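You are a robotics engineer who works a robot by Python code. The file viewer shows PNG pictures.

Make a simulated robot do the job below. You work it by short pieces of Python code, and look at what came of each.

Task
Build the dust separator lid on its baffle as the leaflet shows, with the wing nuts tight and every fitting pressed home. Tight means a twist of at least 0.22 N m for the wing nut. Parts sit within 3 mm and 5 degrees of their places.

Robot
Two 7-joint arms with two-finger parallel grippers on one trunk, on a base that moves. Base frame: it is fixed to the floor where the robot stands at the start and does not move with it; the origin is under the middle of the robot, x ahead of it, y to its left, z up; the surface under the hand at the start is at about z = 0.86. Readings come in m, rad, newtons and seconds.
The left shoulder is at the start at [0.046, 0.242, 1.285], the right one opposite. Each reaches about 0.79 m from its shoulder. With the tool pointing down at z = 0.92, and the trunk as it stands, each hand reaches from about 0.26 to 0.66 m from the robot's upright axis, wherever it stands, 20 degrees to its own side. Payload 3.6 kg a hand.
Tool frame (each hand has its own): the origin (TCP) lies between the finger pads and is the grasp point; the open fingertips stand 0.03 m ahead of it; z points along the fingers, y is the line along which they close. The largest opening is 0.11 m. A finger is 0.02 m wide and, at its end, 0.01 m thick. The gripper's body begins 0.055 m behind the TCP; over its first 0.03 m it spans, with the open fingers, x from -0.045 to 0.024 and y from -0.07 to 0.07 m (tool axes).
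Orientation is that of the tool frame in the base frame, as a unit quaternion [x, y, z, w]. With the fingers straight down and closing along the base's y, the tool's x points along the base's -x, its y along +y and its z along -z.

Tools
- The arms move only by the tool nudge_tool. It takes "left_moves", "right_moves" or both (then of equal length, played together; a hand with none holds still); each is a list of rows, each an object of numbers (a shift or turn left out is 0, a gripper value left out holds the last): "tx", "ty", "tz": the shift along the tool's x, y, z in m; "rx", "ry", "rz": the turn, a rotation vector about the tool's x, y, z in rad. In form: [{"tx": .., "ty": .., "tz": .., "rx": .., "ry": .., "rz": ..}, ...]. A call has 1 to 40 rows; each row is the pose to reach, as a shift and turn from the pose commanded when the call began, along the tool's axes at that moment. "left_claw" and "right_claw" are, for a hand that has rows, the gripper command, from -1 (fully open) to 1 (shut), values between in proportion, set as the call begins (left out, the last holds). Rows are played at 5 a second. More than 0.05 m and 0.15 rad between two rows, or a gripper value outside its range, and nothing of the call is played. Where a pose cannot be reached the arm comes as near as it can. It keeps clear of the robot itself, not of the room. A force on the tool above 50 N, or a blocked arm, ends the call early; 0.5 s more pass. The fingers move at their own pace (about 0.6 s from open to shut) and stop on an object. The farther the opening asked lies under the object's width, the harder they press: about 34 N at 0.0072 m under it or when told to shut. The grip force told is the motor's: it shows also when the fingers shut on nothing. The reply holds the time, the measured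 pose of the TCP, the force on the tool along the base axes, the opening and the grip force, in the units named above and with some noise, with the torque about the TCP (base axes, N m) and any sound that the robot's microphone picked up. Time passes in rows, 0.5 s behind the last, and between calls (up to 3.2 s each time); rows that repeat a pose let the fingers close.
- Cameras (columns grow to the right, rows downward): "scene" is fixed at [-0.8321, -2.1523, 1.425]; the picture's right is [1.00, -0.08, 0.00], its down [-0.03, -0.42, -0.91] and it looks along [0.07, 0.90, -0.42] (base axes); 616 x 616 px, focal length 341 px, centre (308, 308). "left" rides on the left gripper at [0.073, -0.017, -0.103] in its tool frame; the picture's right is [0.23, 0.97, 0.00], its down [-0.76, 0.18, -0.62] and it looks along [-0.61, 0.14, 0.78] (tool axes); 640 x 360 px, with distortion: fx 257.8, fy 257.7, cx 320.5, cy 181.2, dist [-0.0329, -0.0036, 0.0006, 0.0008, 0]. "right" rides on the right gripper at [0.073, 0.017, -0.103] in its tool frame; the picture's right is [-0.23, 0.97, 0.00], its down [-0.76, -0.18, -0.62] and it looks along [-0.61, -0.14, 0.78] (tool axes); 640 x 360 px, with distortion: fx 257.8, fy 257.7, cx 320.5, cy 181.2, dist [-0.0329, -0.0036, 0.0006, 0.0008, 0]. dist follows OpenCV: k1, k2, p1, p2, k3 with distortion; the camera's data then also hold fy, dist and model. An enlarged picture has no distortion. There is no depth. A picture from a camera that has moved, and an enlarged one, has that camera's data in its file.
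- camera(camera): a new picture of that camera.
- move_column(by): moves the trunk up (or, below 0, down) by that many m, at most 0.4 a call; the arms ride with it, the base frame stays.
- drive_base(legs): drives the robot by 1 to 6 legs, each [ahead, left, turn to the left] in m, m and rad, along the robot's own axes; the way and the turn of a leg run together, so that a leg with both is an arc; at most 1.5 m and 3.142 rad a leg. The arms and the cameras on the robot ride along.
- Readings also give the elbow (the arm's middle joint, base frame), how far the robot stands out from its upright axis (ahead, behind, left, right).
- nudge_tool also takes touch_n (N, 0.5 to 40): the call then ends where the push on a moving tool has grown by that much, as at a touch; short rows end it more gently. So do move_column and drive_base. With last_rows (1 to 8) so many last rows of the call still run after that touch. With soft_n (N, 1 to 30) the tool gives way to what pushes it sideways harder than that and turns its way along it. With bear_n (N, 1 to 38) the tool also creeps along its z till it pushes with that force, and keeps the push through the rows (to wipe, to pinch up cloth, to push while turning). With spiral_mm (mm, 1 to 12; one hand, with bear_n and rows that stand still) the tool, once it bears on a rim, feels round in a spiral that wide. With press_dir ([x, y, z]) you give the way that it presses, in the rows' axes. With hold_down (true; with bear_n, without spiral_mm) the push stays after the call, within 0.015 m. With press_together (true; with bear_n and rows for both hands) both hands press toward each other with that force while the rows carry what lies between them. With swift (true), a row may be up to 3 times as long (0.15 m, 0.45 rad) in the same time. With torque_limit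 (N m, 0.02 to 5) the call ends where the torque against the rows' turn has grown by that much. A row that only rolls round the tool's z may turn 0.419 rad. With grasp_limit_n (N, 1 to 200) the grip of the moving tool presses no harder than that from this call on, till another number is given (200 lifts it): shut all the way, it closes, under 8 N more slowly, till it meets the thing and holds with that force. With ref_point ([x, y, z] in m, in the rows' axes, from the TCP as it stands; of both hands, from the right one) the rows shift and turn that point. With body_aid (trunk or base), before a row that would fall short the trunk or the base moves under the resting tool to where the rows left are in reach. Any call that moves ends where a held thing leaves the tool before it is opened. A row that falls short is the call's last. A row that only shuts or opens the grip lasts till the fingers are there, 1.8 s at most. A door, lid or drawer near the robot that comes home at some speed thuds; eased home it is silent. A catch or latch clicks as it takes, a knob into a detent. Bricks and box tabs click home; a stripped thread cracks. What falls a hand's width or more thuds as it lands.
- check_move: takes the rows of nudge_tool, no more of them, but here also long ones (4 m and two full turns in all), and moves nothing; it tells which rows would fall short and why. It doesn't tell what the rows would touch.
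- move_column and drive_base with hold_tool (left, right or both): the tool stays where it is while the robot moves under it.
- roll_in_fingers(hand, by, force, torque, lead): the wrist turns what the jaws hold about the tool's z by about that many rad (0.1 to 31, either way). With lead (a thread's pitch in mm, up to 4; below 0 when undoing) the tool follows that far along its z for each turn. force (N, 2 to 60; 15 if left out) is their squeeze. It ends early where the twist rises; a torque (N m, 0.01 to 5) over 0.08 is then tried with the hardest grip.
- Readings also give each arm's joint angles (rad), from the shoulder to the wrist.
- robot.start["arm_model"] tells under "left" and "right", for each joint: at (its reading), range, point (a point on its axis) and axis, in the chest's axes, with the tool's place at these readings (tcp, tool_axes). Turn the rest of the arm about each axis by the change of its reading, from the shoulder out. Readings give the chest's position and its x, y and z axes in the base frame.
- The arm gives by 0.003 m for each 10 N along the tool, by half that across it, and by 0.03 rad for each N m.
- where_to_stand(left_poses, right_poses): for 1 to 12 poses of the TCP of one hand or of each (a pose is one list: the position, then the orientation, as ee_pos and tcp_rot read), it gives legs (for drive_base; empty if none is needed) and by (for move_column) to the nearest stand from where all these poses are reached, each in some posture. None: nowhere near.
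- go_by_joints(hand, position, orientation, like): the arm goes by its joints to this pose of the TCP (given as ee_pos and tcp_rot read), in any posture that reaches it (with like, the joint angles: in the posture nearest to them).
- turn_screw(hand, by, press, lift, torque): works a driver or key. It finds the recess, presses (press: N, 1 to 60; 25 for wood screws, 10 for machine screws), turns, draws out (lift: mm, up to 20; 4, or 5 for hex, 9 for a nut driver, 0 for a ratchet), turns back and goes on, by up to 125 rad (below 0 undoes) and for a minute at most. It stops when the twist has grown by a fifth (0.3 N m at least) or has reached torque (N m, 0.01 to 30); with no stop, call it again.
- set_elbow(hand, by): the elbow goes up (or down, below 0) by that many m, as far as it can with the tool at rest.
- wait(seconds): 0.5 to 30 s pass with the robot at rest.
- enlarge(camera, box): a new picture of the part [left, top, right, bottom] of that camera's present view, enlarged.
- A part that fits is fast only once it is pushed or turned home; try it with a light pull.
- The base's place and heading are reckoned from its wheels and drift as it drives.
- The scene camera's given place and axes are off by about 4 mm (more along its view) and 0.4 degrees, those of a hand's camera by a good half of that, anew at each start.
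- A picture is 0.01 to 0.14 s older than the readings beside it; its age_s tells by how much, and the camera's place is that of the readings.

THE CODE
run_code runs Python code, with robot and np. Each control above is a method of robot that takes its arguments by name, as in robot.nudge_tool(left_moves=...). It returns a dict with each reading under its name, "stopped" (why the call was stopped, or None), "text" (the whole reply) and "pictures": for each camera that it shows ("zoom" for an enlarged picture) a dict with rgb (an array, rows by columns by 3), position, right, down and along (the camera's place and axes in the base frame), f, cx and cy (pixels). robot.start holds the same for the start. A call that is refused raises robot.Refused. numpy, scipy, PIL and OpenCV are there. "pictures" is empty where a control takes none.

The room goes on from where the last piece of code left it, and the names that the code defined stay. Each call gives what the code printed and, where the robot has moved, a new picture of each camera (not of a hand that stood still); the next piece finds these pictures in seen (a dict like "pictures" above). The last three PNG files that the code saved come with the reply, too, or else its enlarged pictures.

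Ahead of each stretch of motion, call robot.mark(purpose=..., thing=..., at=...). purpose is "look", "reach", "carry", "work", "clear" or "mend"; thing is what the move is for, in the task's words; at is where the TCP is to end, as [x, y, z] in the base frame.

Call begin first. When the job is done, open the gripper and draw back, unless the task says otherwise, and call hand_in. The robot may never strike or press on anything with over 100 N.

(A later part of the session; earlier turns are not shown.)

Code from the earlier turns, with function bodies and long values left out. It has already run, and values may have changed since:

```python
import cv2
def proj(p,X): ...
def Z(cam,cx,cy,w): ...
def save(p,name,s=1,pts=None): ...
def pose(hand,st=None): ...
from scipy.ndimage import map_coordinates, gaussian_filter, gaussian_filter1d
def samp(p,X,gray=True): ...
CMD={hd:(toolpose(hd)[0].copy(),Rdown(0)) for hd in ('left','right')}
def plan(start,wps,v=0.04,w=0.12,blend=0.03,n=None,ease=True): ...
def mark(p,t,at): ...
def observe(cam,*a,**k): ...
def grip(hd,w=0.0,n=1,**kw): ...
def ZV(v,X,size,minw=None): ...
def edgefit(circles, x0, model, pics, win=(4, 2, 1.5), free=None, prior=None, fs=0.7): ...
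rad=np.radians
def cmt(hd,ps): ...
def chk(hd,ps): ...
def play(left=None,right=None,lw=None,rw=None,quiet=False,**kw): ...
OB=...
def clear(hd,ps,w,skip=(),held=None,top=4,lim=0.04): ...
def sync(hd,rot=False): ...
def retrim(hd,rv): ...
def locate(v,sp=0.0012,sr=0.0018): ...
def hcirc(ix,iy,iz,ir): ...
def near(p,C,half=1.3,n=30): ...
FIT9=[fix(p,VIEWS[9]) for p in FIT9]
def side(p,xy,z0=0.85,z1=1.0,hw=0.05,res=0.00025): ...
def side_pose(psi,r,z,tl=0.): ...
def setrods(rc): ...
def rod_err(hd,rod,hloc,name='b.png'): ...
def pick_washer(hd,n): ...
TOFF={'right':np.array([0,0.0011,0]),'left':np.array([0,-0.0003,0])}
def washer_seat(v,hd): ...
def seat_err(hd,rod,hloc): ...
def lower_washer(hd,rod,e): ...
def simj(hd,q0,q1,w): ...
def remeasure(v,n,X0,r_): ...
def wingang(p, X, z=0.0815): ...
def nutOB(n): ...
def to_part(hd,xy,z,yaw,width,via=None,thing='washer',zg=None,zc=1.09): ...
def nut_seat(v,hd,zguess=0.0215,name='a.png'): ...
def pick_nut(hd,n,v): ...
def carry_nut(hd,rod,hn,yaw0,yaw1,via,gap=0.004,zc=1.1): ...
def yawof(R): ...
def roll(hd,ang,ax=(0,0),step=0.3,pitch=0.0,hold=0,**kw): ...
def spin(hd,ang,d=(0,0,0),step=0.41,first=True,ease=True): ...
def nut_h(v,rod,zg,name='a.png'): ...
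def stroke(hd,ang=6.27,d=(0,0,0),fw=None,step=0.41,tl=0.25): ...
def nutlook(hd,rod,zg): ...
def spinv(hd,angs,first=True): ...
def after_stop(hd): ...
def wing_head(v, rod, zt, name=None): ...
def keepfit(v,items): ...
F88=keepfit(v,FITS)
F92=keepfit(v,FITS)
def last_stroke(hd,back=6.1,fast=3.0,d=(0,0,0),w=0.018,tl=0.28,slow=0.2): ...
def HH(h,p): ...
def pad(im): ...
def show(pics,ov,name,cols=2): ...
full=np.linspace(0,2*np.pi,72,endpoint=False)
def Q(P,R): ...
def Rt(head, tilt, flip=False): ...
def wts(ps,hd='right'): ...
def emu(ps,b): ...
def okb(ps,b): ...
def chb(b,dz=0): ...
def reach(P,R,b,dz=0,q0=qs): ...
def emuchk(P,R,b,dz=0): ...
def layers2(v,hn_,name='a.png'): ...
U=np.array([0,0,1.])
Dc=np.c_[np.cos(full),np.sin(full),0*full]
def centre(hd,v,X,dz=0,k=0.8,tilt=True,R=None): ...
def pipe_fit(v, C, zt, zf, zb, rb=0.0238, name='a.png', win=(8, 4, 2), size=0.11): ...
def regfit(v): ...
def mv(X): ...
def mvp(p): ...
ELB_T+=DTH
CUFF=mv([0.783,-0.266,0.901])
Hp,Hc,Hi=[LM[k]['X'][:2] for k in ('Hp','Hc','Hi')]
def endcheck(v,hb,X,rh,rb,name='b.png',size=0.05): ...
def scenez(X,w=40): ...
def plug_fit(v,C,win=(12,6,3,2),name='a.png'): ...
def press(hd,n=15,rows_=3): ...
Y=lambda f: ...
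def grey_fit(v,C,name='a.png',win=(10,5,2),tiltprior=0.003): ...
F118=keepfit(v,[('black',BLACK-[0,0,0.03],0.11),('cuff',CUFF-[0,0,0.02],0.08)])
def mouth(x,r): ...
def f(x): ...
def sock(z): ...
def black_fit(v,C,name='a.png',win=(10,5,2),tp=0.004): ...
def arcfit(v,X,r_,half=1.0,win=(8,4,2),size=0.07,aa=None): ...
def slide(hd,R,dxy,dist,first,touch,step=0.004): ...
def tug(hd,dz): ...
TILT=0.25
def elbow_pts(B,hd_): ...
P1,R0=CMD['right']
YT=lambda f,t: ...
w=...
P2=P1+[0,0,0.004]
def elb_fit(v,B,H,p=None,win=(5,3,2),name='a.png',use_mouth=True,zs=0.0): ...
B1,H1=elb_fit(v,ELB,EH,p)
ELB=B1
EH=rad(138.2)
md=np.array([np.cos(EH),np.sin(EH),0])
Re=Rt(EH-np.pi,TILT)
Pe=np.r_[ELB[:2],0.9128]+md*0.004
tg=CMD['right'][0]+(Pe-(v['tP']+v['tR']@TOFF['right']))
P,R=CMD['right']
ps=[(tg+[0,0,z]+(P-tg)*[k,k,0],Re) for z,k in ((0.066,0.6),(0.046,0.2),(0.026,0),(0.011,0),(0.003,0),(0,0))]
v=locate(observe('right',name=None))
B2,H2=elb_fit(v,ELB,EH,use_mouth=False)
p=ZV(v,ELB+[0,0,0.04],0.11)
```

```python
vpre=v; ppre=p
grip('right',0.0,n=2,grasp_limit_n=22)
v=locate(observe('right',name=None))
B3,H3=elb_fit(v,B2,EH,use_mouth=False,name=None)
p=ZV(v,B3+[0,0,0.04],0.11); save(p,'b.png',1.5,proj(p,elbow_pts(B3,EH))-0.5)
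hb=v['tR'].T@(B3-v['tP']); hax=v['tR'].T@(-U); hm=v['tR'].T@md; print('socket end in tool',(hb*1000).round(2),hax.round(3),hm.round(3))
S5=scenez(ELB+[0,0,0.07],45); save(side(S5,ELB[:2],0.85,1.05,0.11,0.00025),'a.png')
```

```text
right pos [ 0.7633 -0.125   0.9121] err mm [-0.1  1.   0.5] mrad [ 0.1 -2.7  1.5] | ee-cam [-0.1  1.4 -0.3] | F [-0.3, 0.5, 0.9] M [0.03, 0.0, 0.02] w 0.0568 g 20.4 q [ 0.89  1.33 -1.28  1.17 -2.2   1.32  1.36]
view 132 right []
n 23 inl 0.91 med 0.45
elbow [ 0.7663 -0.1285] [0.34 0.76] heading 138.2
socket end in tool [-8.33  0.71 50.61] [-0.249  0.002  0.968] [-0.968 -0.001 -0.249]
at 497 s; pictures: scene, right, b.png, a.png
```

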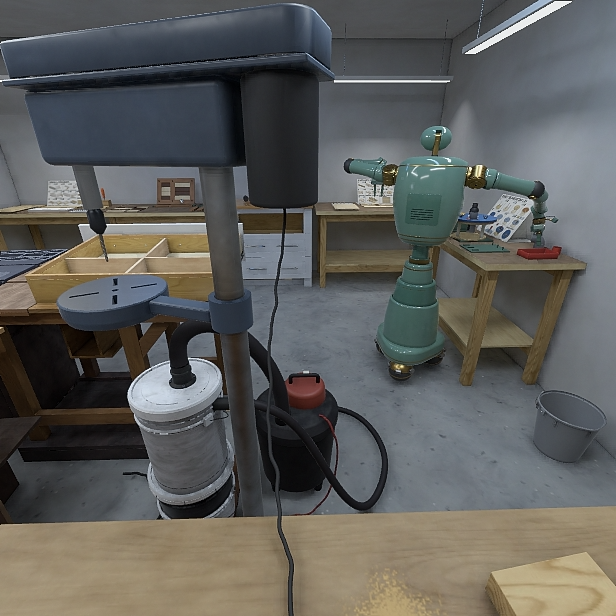

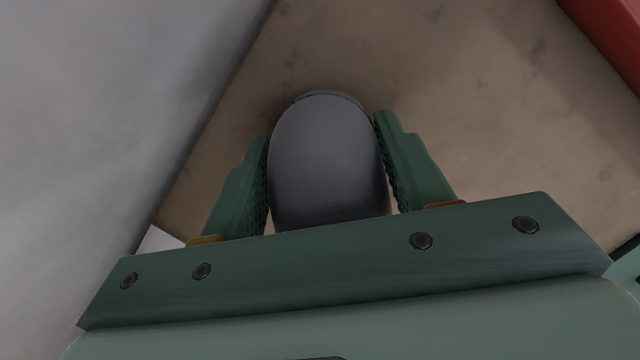

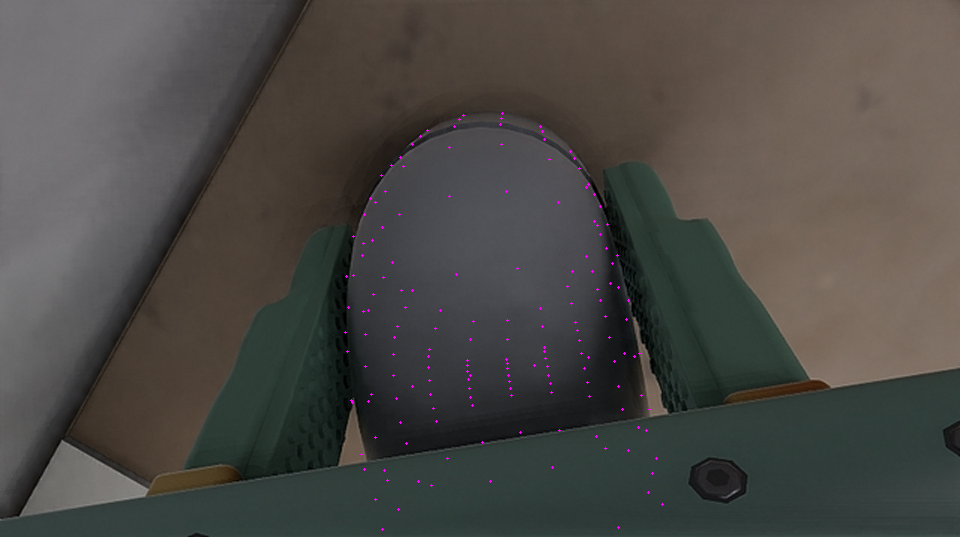

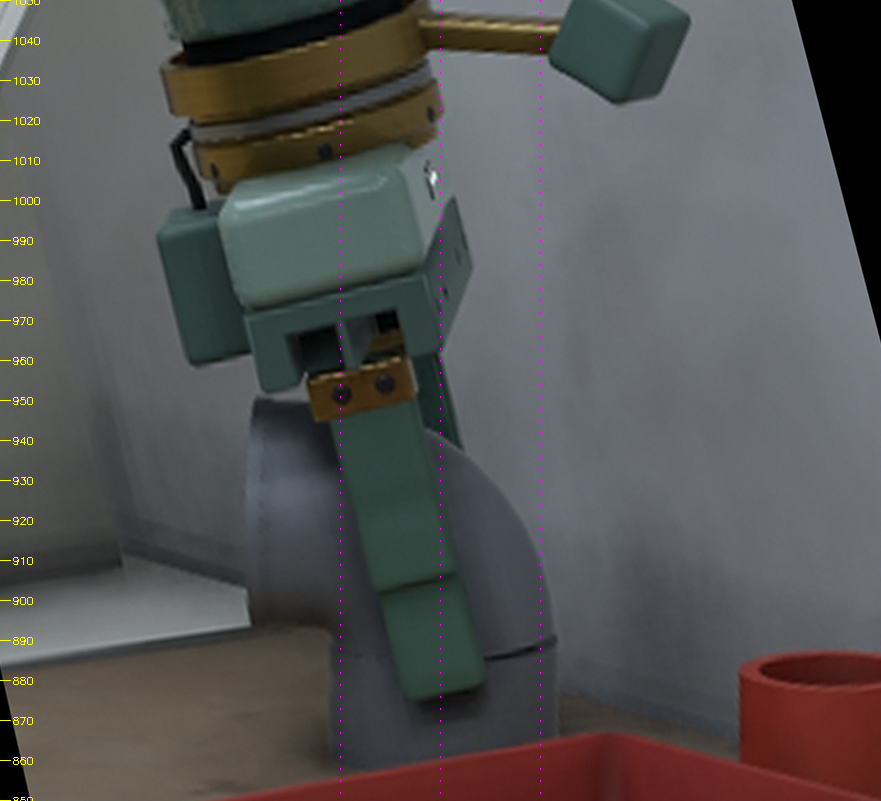

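```python
OB.pop('elbow'); hb[1]=0.001; PHOLD=ZV(v,B3+[0,0,0.04],0.11); RAWHOLD=Z('right',328,150,200)
P0,R0=CMD['right']; ya=EH-2*np.pi; yb=ELB_T; Rp=YT(1,TILT); tg=np.r_[Hi,1.056+0.008]-Rp@hb
w=[(P0+[-0.003,0,0.05],R0),(np.r_[0.72,-0.125,1.04],YT(0.05,TILT)),(np.r_[0.60,-0.09,1.12],YT(0.45,TILT)),(np.r_[0.47,0.0,1.145],YT(0.9,TILT)),(np.r_[tg[:2],1.142],Rp),(tg,Rp)]
ps=plan(CMD['right'],w,blend=0.025,v=0.038,w=0.14); ps+=[ps[-1]]*2
held=(elbow_pts(B3,EH)-v['tP'])@v['tR']
clear('right',ps+[(tg-[0,0,0.038],Rp)],0.057,held=held,top=12,skip=('grey',)); print(len(ps))
if chk('right',ps):
    mark('carry','grey elbow',tg-[0,0,0.038]); play(right=ps)
    v=locate(observe('right',name='c.png',skip=('G',)))
    B4=v['tP']+v['tR']@hb; m4=v['tR']@hm; print('heading',np.degrees(np.arctan2(m4[1],m4[0])),'axis',((v['tR']@hax)*1000).round(1))
    e=endcheck(v,hb,np.r_[Hi,1.016],0.033,0.0285,size=0.08)
    save(np.vstack([RAWHOLD['rgb'],Z('right',328,150,200)['rgb']]),'a.png')
```

```text
clearance [('greyF', 'held', 10, 24), ('bench', 'held', 11, 0), ('blue', 'held', 15, 24), ('wall', 'camera', 24, 0), ('wall', 'body', 25, 0), ('greyF', 'finger', 30, 24), ('bench', 'finger', 30, 0), ('ply', 'held', 32, 24), ('nutB', 'finger', 32, 24), ('whiteF', 'held', 32, 24), ('black', 'held', 34, 24), ('blue', 'finger', 35, 24)]
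24
right pos [0.4129 0.0669 1.1169] err mm [-1.4 -2.8  1.8] mrad [ 4.3 -2.3 -2. ] | ee-cam [ 0.8  2.4 -0. ] | F [-0.4, -0.1, -0.4] M [-0.02, 0.04, 0.03] w 0.0568 g 20.1 q [ 1.17  1.21 -1.01  2.38 -2.37  1.9   0.03]
view 133 right ['A', 'B']
heading -92.30169075599495 axis [    3.9     2.1 -1000. ]
target - held end [  1.7    3.05 -49.13] tool tilt [ 11.7 251.2]
at 502 s; pictures: scene, right, c.png, b.png, a.png
```

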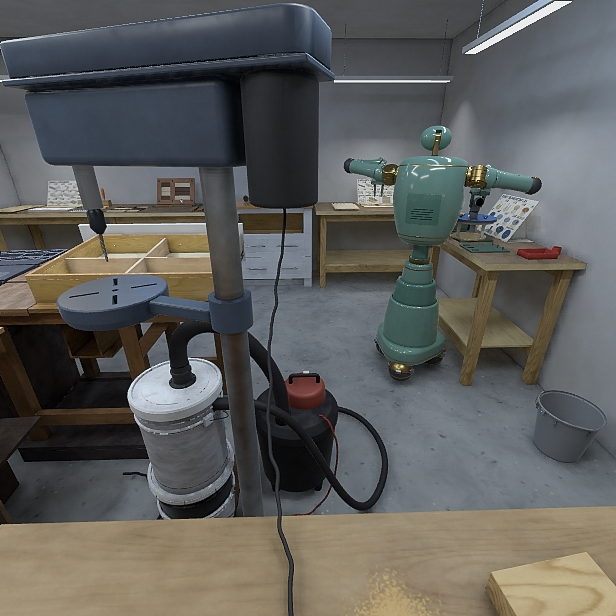

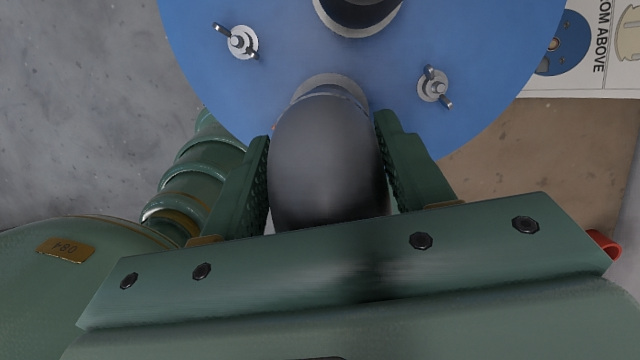

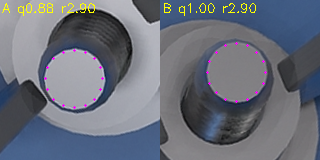

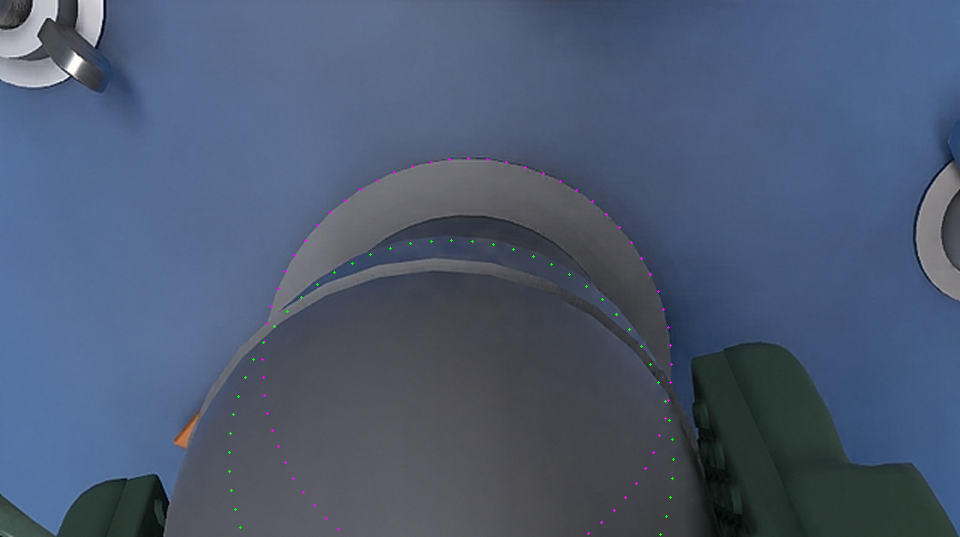

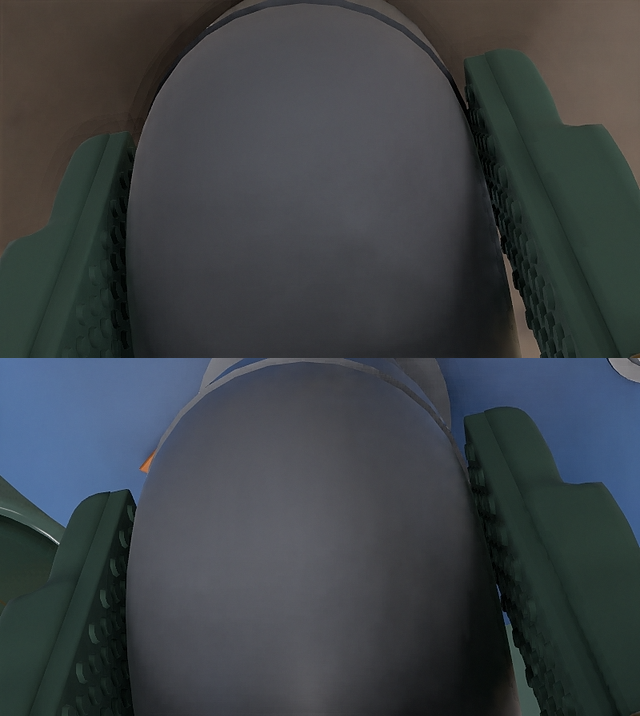

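```python
def elbow_scene(B,H,name='a.png'):
    p=scenez(B+[0,0,0.03],30)
    def mo(r):
        def g(x):
            m=np.array([np.cos(x[2]),np.sin(x[2]),0]); return np.array([x[0],B[1],x[1]+0.0606])+0.0468*m,np.array([-m[1],m[0],0]),U,r
        return g
    so=lambda x:(np.array([x[0],B[1],x[1]]),np.array([1.,0,0]),np.array([0,1.,0]),0.0285)
    # mouth: inner rim; socket: its two upright edges
    x,ov=edgefit([(mo(0.0245),full,[0])],np.r_[B[0],B[2],H],None,[p],win=(14,6,3),free=[0,1])
    im=side(p,B[:2],B[2]-0.03,B[2]+0.10,0.06,0.000125*1.2); save(im,name)
    d=B[:2]-p['position'][:2]; d/=np.linalg.norm(d); ex=np.array([d[1],-d[0],0])
    s=np.arange(-0.036,0.036,0.0001); zz=np.linspace(0.004,0.012,9)
    pr=np.mean([samp(p,np.r_[B[:2],B[2]+z]+s[:,None]*ex) for z in zz],0); g=np.linalg.norm(gaussian_filter1d(pr,4,axis=0,order=1),axis=1)
    L=s[(s<-0.024)][np.argmax(g[s<-0.024])]; Rr=s[s>0.024][np.argmax(g[s>0.024])]
    Cm=mo(0.0245)(x)[0]; ray_=Cm-p['position']; lat=((p['position']+ray_*((B-p['position'])[:2]@d)/(ray_[:2]@d))-B)@ex
    off=lat-(L+Rr)/2; hv=np.arctan2(-d[1],-d[0]); Hm_=hv+np.arcsin(off/0.0468*(1-0.0468/2.6))
    print('socket edges mm',round(L*1000,1),round(Rr*1000,1),'mouth offset mm',round(off*1000,2),'heading',np.degrees(Hm_).round(1),'end z',round(x[1],4)); save(p,'b.png',1.3,ov[0]-0.5); return Hm_
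Hs=elbow_scene(B4,ELB_T)
```

```text
n 65 inl 0.62 med 0.82
socket edges mm -29.8 28.6 mouth offset mm 21.51 heading -91.9 end z 1.0645
at 502 s; pictures: a.png, b.png
```

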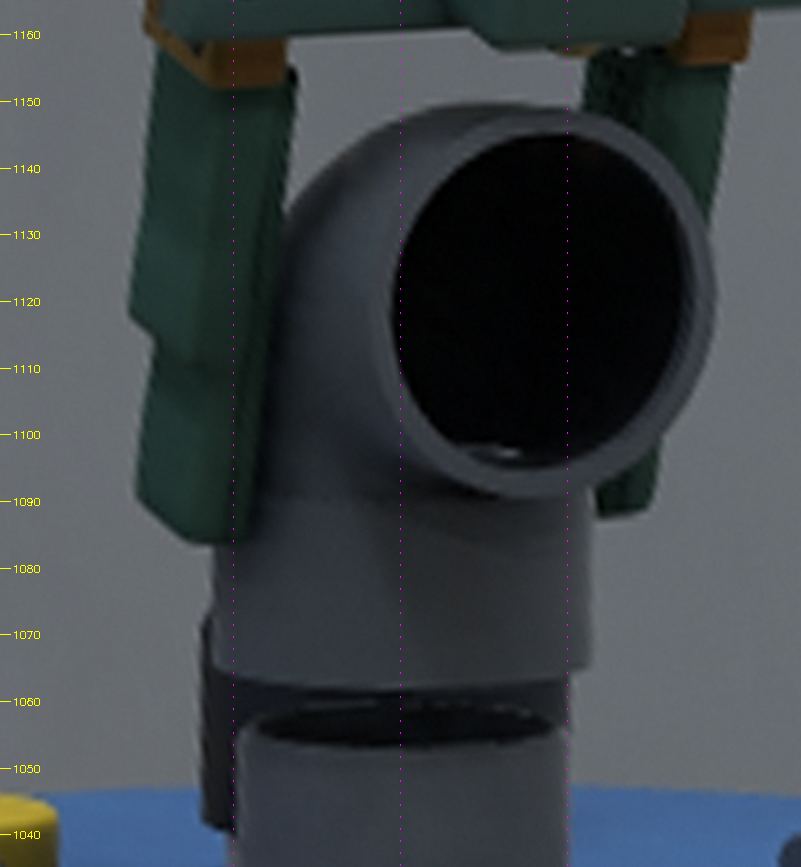

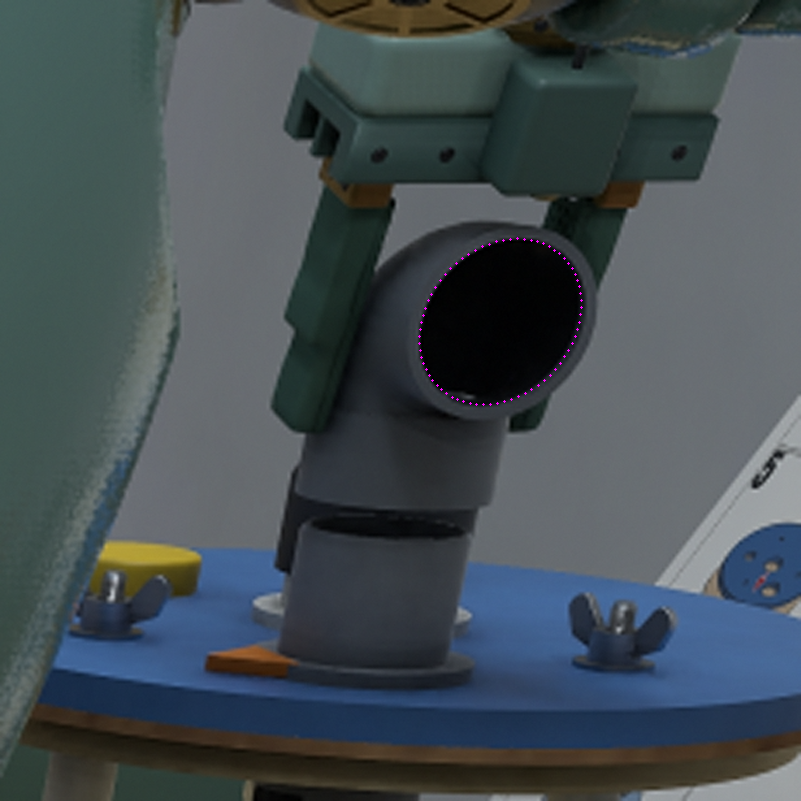

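```python
R=CMD['right'][1]; retrim('right',(1.5,-2.5,0))
r=slide('right',R,(0.00145,0.0022),0.0331,(0.001,0.003,0.006,0.009,0.012),6)
v=locate(observe('right',name=None,skip=('G',)))
e=endcheck(v,hb,np.r_[Hi,1.016],0.033,0.0285,size=0.08)
m4=v['tR']@hm; print('heading',np.degrees(np.arctan2(m4[1],m4[0])),'axis',((v['tR']@hax)*1000).round(1))
```

```text
right pos [0.4151 0.0704 1.0813] err mm [-0.8 -1.5 -0.7] mrad [ 5.8  1.4 -3. ] | ee-cam [1.2 1.3 0.3] | F [-0.8, 0.7, -0.9] M [0.02, 0.03, 0.04] w 0.0568 g 19.9 q [ 1.08  1.21 -1.04  2.37 -2.42  1.8   0.06]
view 134 right ['A', 'B']
target - held end [ -0.12   0.39 -14.17] tool tilt [  8.2 252.4]
heading -92.32909587734429 axis [    0.2     3.3 -1000. ]
at 505 s; pictures: scene, right, b.png
```

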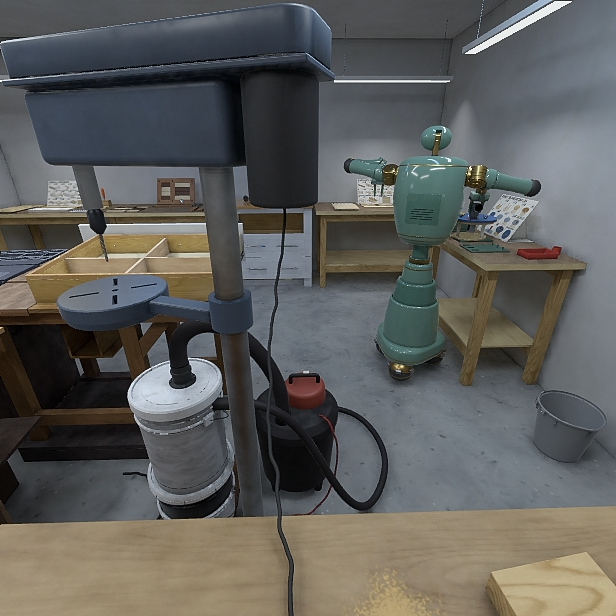

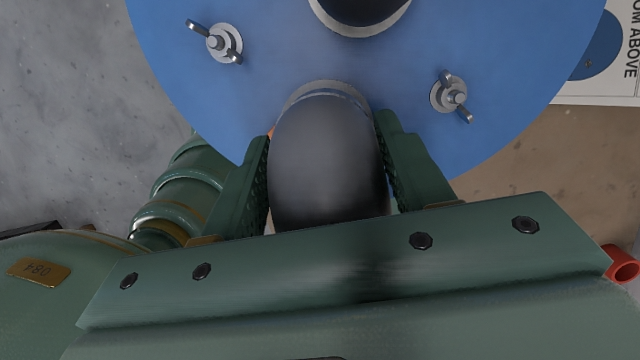

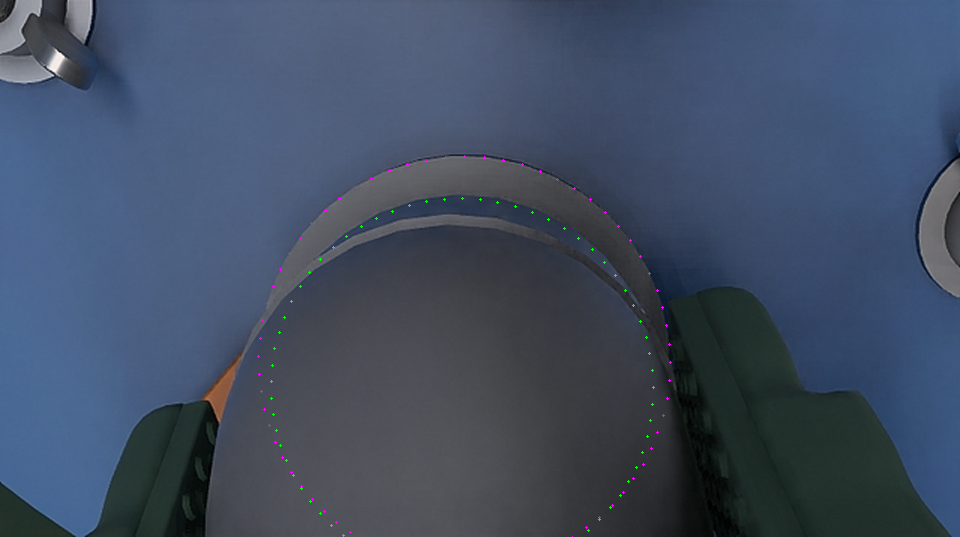

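```python
mark('work','grey elbow',CMD['right'][0]-[0,0,0.005])
P,R=CMD['right']; z0=pose('right')[0][2]
r=play(right=[(P,R)]*2+[(P-[0,0,z],R) for z in (0.0012,0.0024,0.0036,0.0048,0.006,0.007,0.007)],rw=0.0,grasp_limit_n=2)
print('sank',(z0-pose('right')[0][2])*1000)
S6=scenez(np.r_[Hi,1.06],30); save(side(S6,Hi,0.99,1.13,0.07,0.00016),'a.png')
```

```text
>> ['heard: snap']
right pos [0.416  0.0718 1.0764] err mm [ 0.2 -0.2  1.4] mrad [ 7.8  2.2 -1.5] | ee-cam [-0.6 -0.3  1.1] | F [0.3, 1.1, 5.1] M [0.05, -0.09, 0.03] w 0.0573 g 4.7 q [ 1.06  1.21 -1.04  2.37 -2.43  1.79  0.07]
sank 4.0999999999999925
at 507 s; pictures: scene, right, a.png
```

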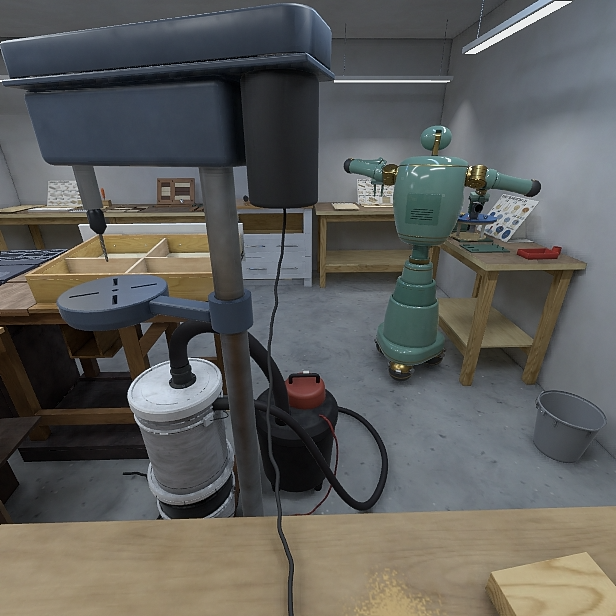

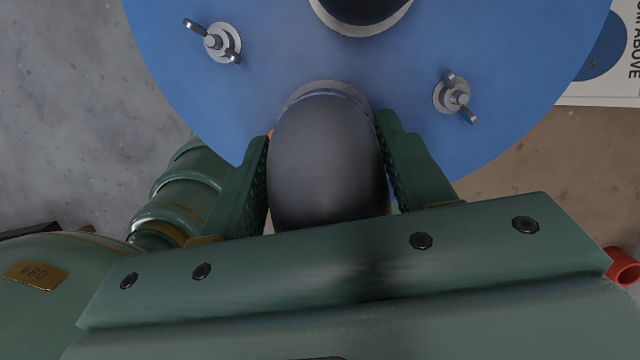

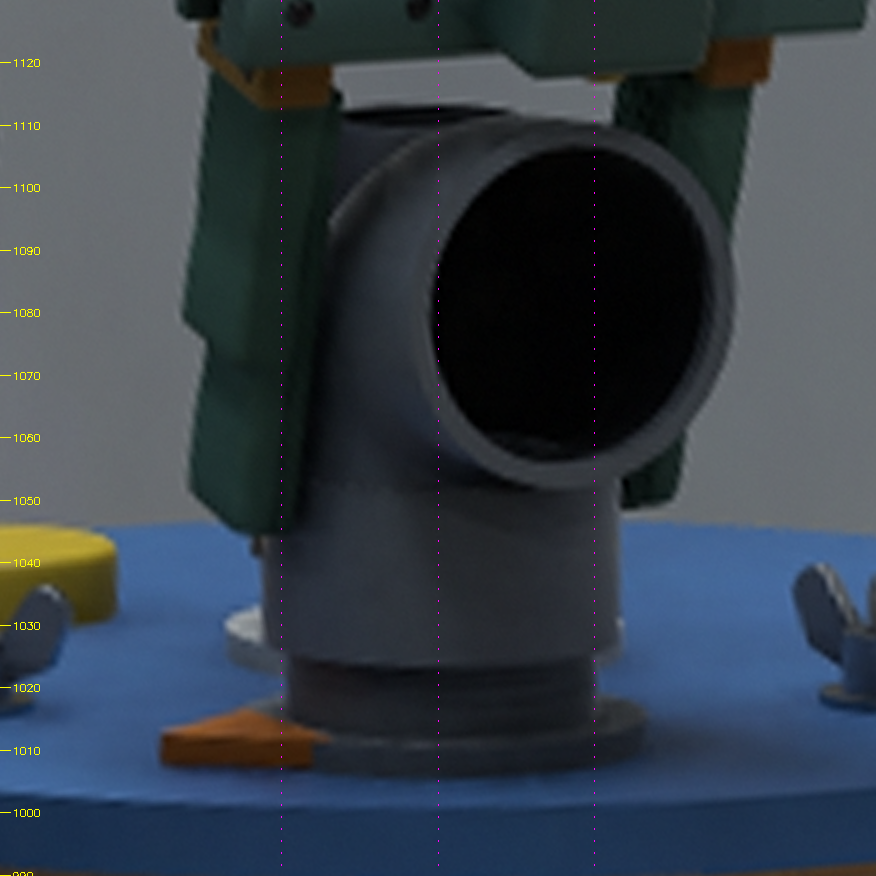

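```python
pcs=[F118['cuff'],mvp(F88['cuff']),mvp(F92['cuff']),mvp(FIT9[0]),scenez(CUFF-[0,0,0.01],25)]
cs=[(hcirc(0,1,2,3),full,[0,1,2,3]),(hcirc(0,1,2,4),full,[0,1,2,3,4]),(hcirc(0,1,0.861,3),near(pcs[0],CUFF,1.0,25),[0]),(hcirc(0,1,0.861,3),near(pcs[1],CUFF,0.6,15)+0.3,[1,2])]
xc2,ov=edgefit(cs,np.r_[CUFF,0.0223,0.0177],None,pcs,win=(10,5,2)); print(xc2,CUFF); show(pcs[:2]+pcs[3:],ov[:2]+ov[3:],'a.png')
CUFF=np.r_[xc2[:2],0.901]; OB['cuff']=('c',np.r_[CUFF[:2],0.881],U,0.0225,0.02)
m_=np.array([np.cos(ELB_T),np.sin(ELB_T),0])
OB['elbowS']=('c',np.r_[Hi,1.063],U,0.0287,0.037); OB['elbowM']=('c',np.r_[Hi,1.087]+m_*0.02,m_,0.0287,0.027)
TC=0.55; hc=-0.03; Rc_=Rt(hc,TC); Pc=np.r_[CUFF[:2],0.8955]-0.005*np.array([np.cos(hc),np.sin(hc),0])
sync('right'); P1,R0=CMD['right']; CMD['right']=(P1-[0,0,0.002],R0); P1=P1+[0,0,0.001]; ya=ELB_T; yb=hc-np.pi
w=[(P1+[0,-0.008,0.085],R0),(np.r_[0.52,-0.02,1.16],YT(0.3,0.3)),(np.r_[0.68,-0.20,1.06],YT(0.85,0.5)),(Pc+[-0.025,0,0.085],Rc_),(Pc+[-0.006,0,0.035],Rc_)]
ps=[(P1,R0)]*2+plan((P1,R0),w,blend=0.025,v=0.038,w=0.14)[:-1]+[(Pc+[-0.15*z,0,z],Rc_) for z in (0.026,0.014,0.006,0.003,0.003)]
print(len(ps)); clear('right',ps+[(Pc,Rc_)],0.068,lim=0.05,top=14)
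Rq=Rt(rad(-35)+np.pi,TC); Pq=np.r_[Hc,1.069+0.0345]+0.005*np.array([np.cos(rad(-35)),np.sin(rad(-35)),0])
clear('right',[(Pq,Rq)],0.064,lim=0.05,top=8)
print(cmt('right',ps+[(Pc,Rc_),(Pc+[-0.05,0,0.12],Rc_),(np.r_[0.6,-0.05,1.16],Rt(rad(-100)+np.pi,TC)),(Pq+[0,0,0.07],Rq),(Pq,Rq)]))
```

```text
n 579 inl 0.84 med 0.49
[ 0.7818 -0.2587  0.9025  0.0223  0.0177] [ 0.7833 -0.2602  0.901 ]
25
clearance [('bench', 'finger', 4, 25), ('elbowS', 'finger', 5, 3), ('elbowM', 'finger', 5, 3), ('elbowM', 'body', 9, 0), ('grey', 'finger', 9, 0), ('cuff', 'finger', 11, 20), ('tray', 'finger', 21, 25), ('wall', 'camera', 22, 25), ('tray', 'body', 25, 25), ('nutB', 'finger', 26, 0), ('elbowS', 'body', 28, 0), ('greyF', 'finger', 30, 0), ('blue', 'finger', 35, 0), ('wall', 'finger', 36, 25)]
clearance [('black', 'finger', 5, 0), ('elbowS', 'finger', 14, 0), ('blackT', 'finger', 15, 0), ('white', 'finger', 18, 0), ('elbowM', 'finger', 26, 0), ('grey', 'finger', 31, 0), ('elbowM', 'body', 40, 0), ('elbowS', 'body', 41, 0)]
every row is in reach
at 507 s; pictures: scene, a.png
```

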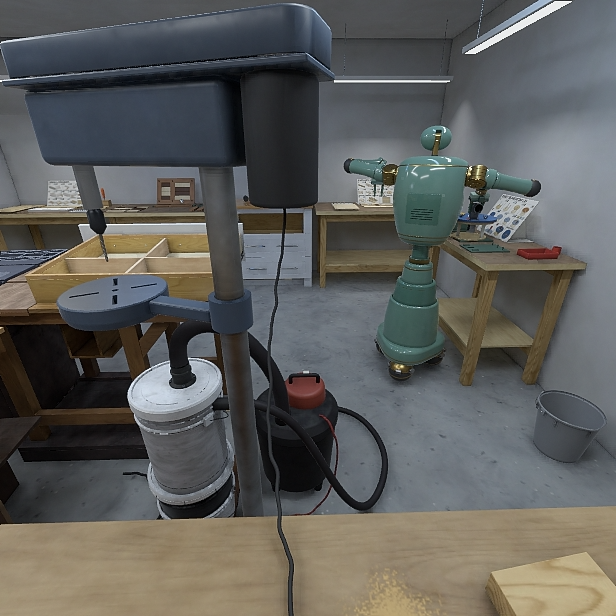

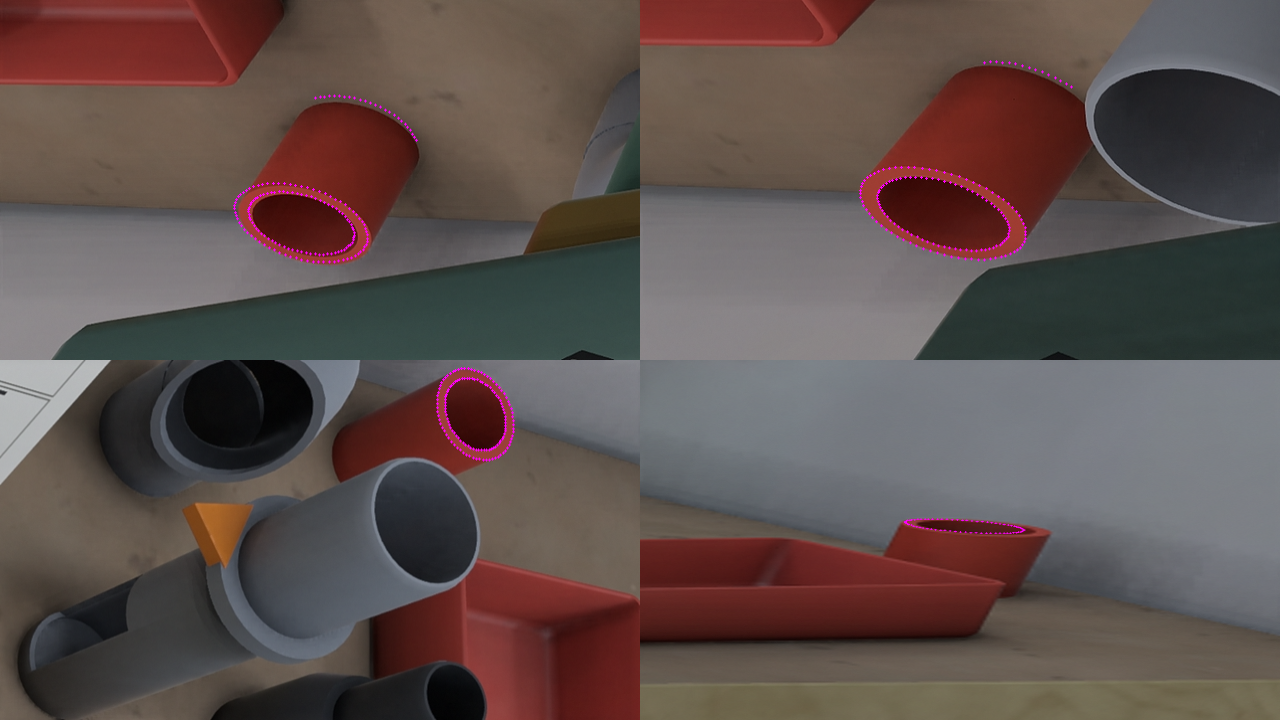

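```python
CUFF=np.array([0.7835,-0.260,0.901]); Pc=np.r_[CUFF[:2],0.8955]-0.005*np.array([np.cos(hc),np.sin(hc),0])
w=[(P1+[0,-0.008,0.085],R0),(np.r_[0.52,-0.02,1.16],YT(0.3,0.3)),(np.r_[0.68,-0.20,1.06],YT(0.85,0.5)),(Pc+[-0.025,0,0.085],Rc_),(Pc+[-0.006,0,0.04],Rc_)]
ps=[(P1,R0)]*2+plan((P1,R0),w,blend=0.025,v=0.038,w=0.14)[:-1]+[(Pc+[-0.15*z,0,z],Rc_) for z in (0.031,0.019,0.011,0.008,0.008)]
assert chk('right',ps); mark('reach','red cuff',Pc)
r=play(right=ps,rw=0.069,grasp_limit_n=200)
v=locate(observe('right',name=None))
def cuff_fit(v,C,win=(14,6,3,2),name='a.png',aa=None):
    p=ZV(v,C-[0,0,0.01],0.075); aa=full if aa is None else aa
    x,ov=edgefit([(hcirc(0,1,2,3),aa,[0]),(hcirc(0,1,2,4),aa,[0])],np.r_[C,0.0223,0.0177],None,[p],win=win,prior=np.array([.01,.01,.0005,.0005,.0005]))
    if name: save(p,name,1.5,np.vstack([ov[0],proj(p,np.r_[x[:2],x[2]-0.04]+x[4]*Dc[::2])])-0.5)
    print('cuff',x.round(4),((x[:3]-C)*1000).round(1)); return x
x=cuff_fit(v,CUFF)
```

```text
right pos [ 0.7783 -0.2599  0.9034] err mm [ 1.  -0.  -0.1] mrad [ 2.4 -1.   1.2] | ee-cam [ 0.2  0.4 -1.5] | F [-0.3, 0.1, -0.1] M [-0.01, 0.0, 0.0] w 0.0693 g 0.1 q [ 1.26  1.67 -2.07  1.42 -2.39  0.52  1.39]
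view 135 right []
n 149 inl 1.0 med 0.11
cuff [ 0.784  -0.2593  0.9011  0.0227  0.018 ] [0.5 0.7 0.1]
at 512 s; pictures: scene, right, a.png
```

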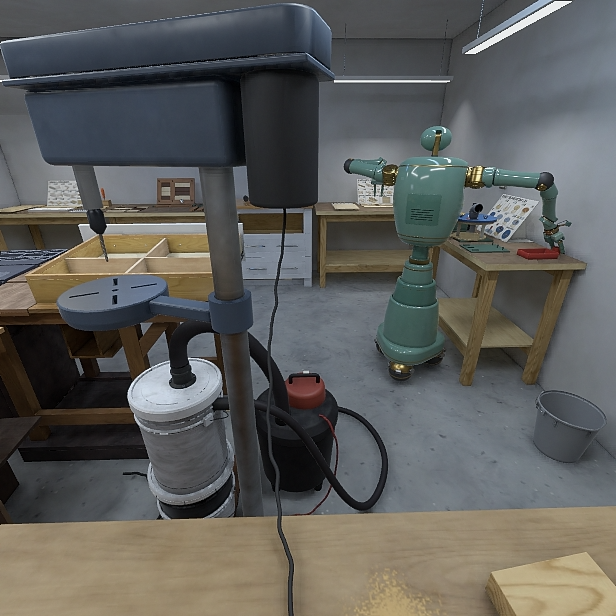

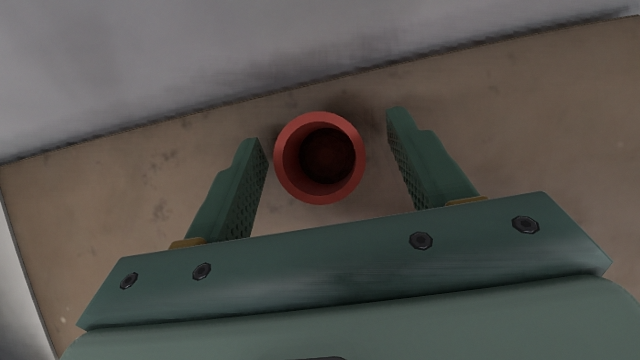

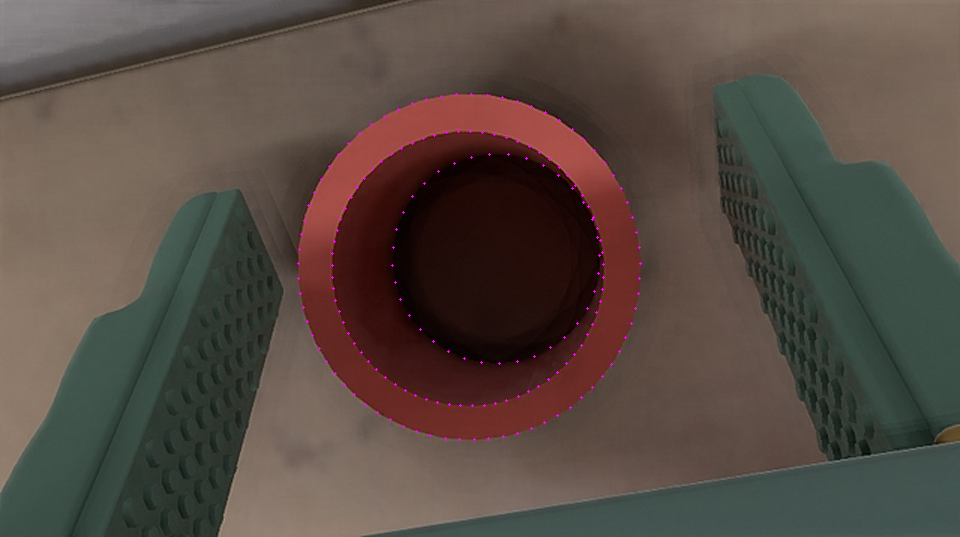

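```python
CUFF=np.r_[x[:2],0.901]; Pc=np.r_[CUFF[:2],0.8962]-0.005*np.array([np.cos(hc),np.sin(hc),0])
d=Pc-(v['tP']+v['tR']@TOFF['right']); d[:2]*=0.85; d[2]=0.8962-(v['tP'][2]+v['ee'][0][2])/2; print(d*1000); P,R=CMD['right']
play(right=[(P+d*0.6,R),(P+d,R)],quiet=True); grip('right',0.0,n=2,grasp_limit_n=18)
v=locate(observe('right',name=None))
aa=np.r_[np.linspace(-0.9,0.9,24),np.pi+np.linspace(-0.9,0.9,24)]
x=cuff_fit(v,CUFF,aa=aa)
ht=v['tR'].T@(x[:3]-v['tP']); hax=v['tR'].T@(-U); hb=ht+hax*0.04; print((ht*1000).round(2),(hb*1000).round(2))
OB.pop('cuff')
P0,R0=CMD['right']; ya=hc-np.pi; yb=rad(-35); Rq=YT(1,TC); tg=np.r_[Hc,1.099+0.008]-Rq@hb
w=[(P0+[-0.008,0,0.05],R0),(np.r_[0.72,-0.22,1.04],YT(0.04,TC)),(np.r_[0.60,-0.06,1.15],YT(0.45,TC)),(np.r_[0.51,0.09,1.18],YT(0.9,TC)),(np.r_[tg[:2],1.172],Rq),(tg,Rq)]
ps=plan(CMD['right'],w,blend=0.025,v=0.038,w=0.14); ps+=[ps[-1]]*2
held=np.array([ht+hax*z+v['tR'].T@(0.0227*q) for q in Dc[::6] for z in (0,0.04)])
clear('right',ps,0.045,held=held,top=12); print(len(ps),cmt('right',ps))
```

```text
[ 0.6167  1.5583 -6.4337]
right pos [ 0.7788 -0.2588  0.8963] err mm [ 0.8 -0.5 -0.8] mrad [0.6 1.7 2.3] | ee-cam [-0.1  0.9  0.8] | F [0.6, -0.6, 1.0] M [-0.03, 0.04, 0.01] w 0.0444 g 16.3 q [ 1.25  1.65 -2.08  1.4  -2.4   0.5   1.42]
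view 136 right []
n 101 inl 1.0 med 0.02
cuff [ 0.7842 -0.2601  0.9011  0.0225  0.0179] [ 0.2 -0.8  0.1]
[ 7.2   1.13 -1.23] [-13.65   1.15  32.91]
clearance [('blackT', 'held', 10, 24), ('bench', 'held', 12, 0), ('blackT', 'finger', 13, 24), ('tray', 'held', 15, 1), ('bench', 'finger', 16, 0), ('wall', 'camera', 23, 0), ('tray', 'finger', 27, 0), ('wall', 'held', 32, 0), ('elbowS', 'finger', 33, 24), ('wall', 'finger', 36, 0), ('tray', 'body', 37, 0), ('black', 'held', 38, 24)]
27 every row is in reach
at 514 s; pictures: scene, right, a.png
```

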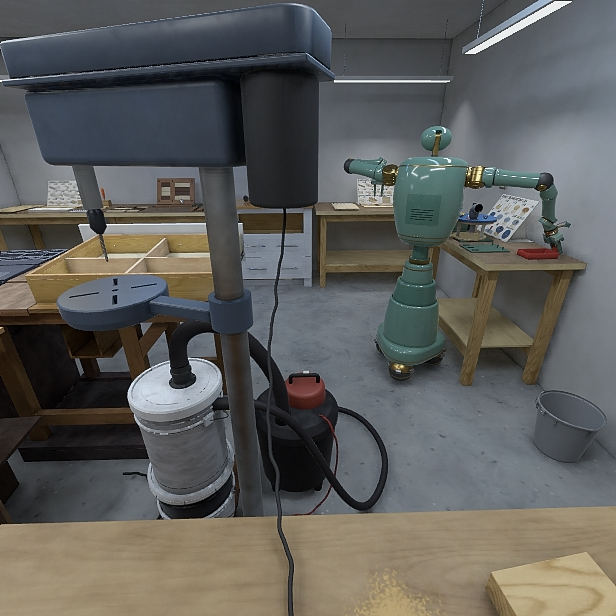

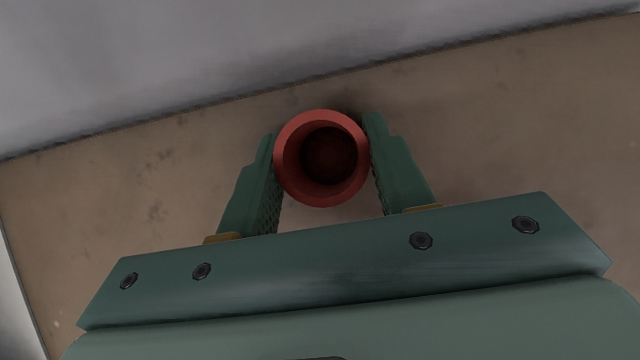

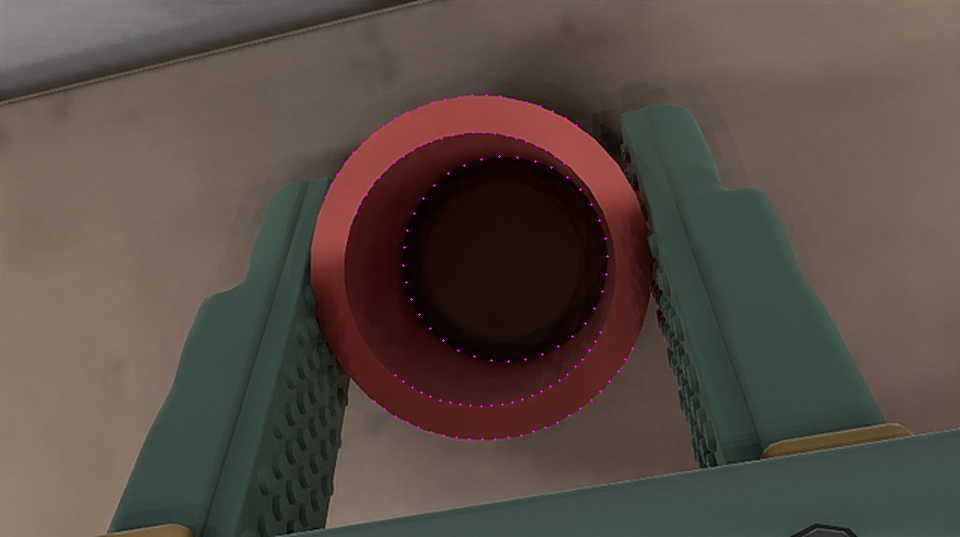

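```python
mark('carry','red cuff',tg-[0,0,0.038]); play(right=ps)
v=locate(observe('right',name='c.png',skip=('G',)))
Ct=v['tP']+v['tR']@ht; ax_=v['tR']@hax; print('axis',(ax_*1000).round(1))
e=np.r_[Hc,1.099]-(v['tP']+v['tR']@hb); print('reducer top - cuff end',(e*1000).round(2))
p=ZV(v,Ct-[0,0,0.02],0.065); im=cv2.resize(np.clip(p['rgb'].astype(float)*1.8,0,255).astype(np.uint8),None,fx=1.5,fy=1.5,interpolation=cv2.INTER_CUBIC)
for pts,c in ((proj(p,np.r_[Hc,1.099]+0.0151*Dc[::2]),(255,0,255)),(proj(p,v['tP']+v['tR']@hb+0.0179*Dc[::2]),(0,255,0)),(proj(p,Ct+0.0179*Dc[::2]),(0,255,0))):
    for u,w_ in pts: cv2.circle(im,(int(round(u*1.5-.5)),int(round(w_*1.5-.5))),1,c,-1)
save(im,'a.png')
```

```text
right pos [0.4594 0.1524 1.1423] err mm [-1.4  0.3  0.1] mrad [ 4.3  2.5 -0.2] | ee-cam [-0.2  0.1  0.3] | F [0.1, -0.6, 0.4] M [0.01, -0.01, 0.02] w 0.0444 g 15.4 q [ 1.29  1.1  -1.07  1.8  -1.79  1.67 -1.32]
view 137 right ['A', 'C']
axis [   -3.5     4.7 -1000. ]
reducer top - cuff end [ 1.53  1.76 -7.45]
at 520 s; pictures: scene, right, c.png, a.png
```

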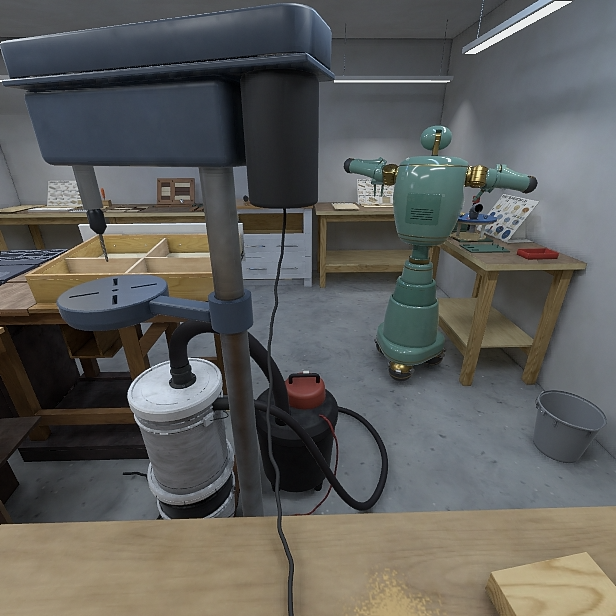

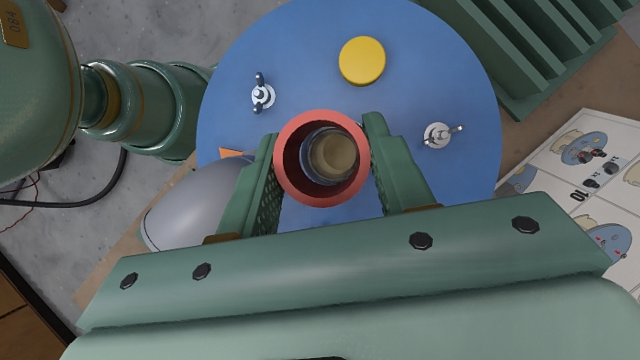

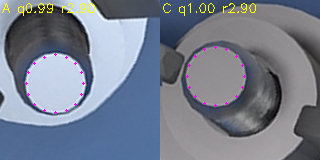

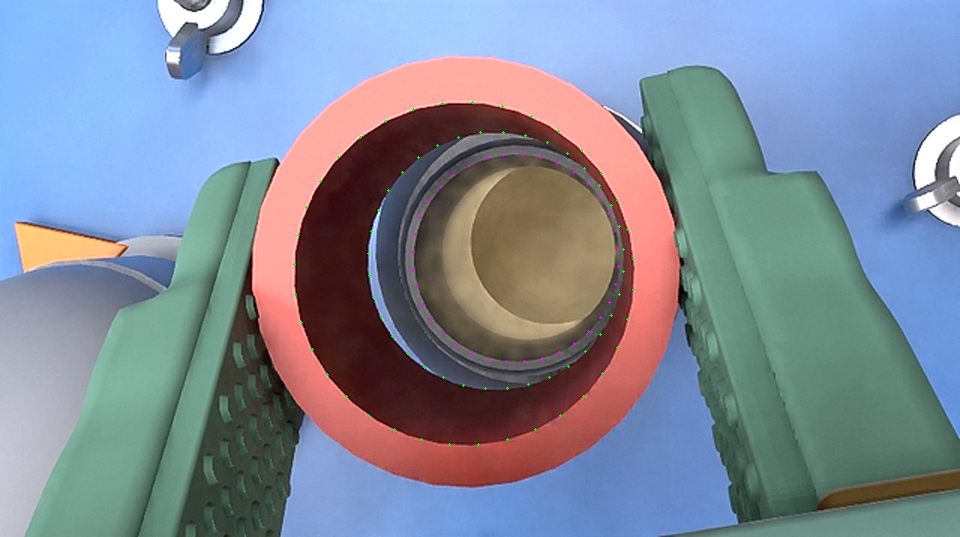

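```python
R=CMD['right'][1]; retrim('right',(3.2,2.3,0))
r=slide('right',R,(0.00125,0.00155),0.0295,(0.001,0.003,0.006,0.009,0.012),5)
v=locate(observe('right',name=None,skip=('G',)))
e=np.r_[Hc,1.099]-(v['tP']+v['tR']@hb); print('reducer top - cuff end',(e*1000).round(2))
S7=scenez(np.r_[Hc,1.08],30); save(side(S7,Hc,1.0,1.15,0.08,0.00018),'a.png')
```

```text
right pos [0.462  0.1556 1.1121] err mm [-0.1  2.  -0.6] mrad [6.2 3.8 2.9] | ee-cam [ 0.  -0.9  0.8] | F [-2.4, 1.5, 0.9] M [0.05, 0.07, 0.02] w 0.0444 g 15.3 q [ 1.23  1.1  -1.08  1.78 -1.8   1.6  -1.33]
view 138 right ['A', 'C']
reducer top - cuff end [-0.52 -0.24 21.58]
at 522 s; pictures: scene, right, a.png
```

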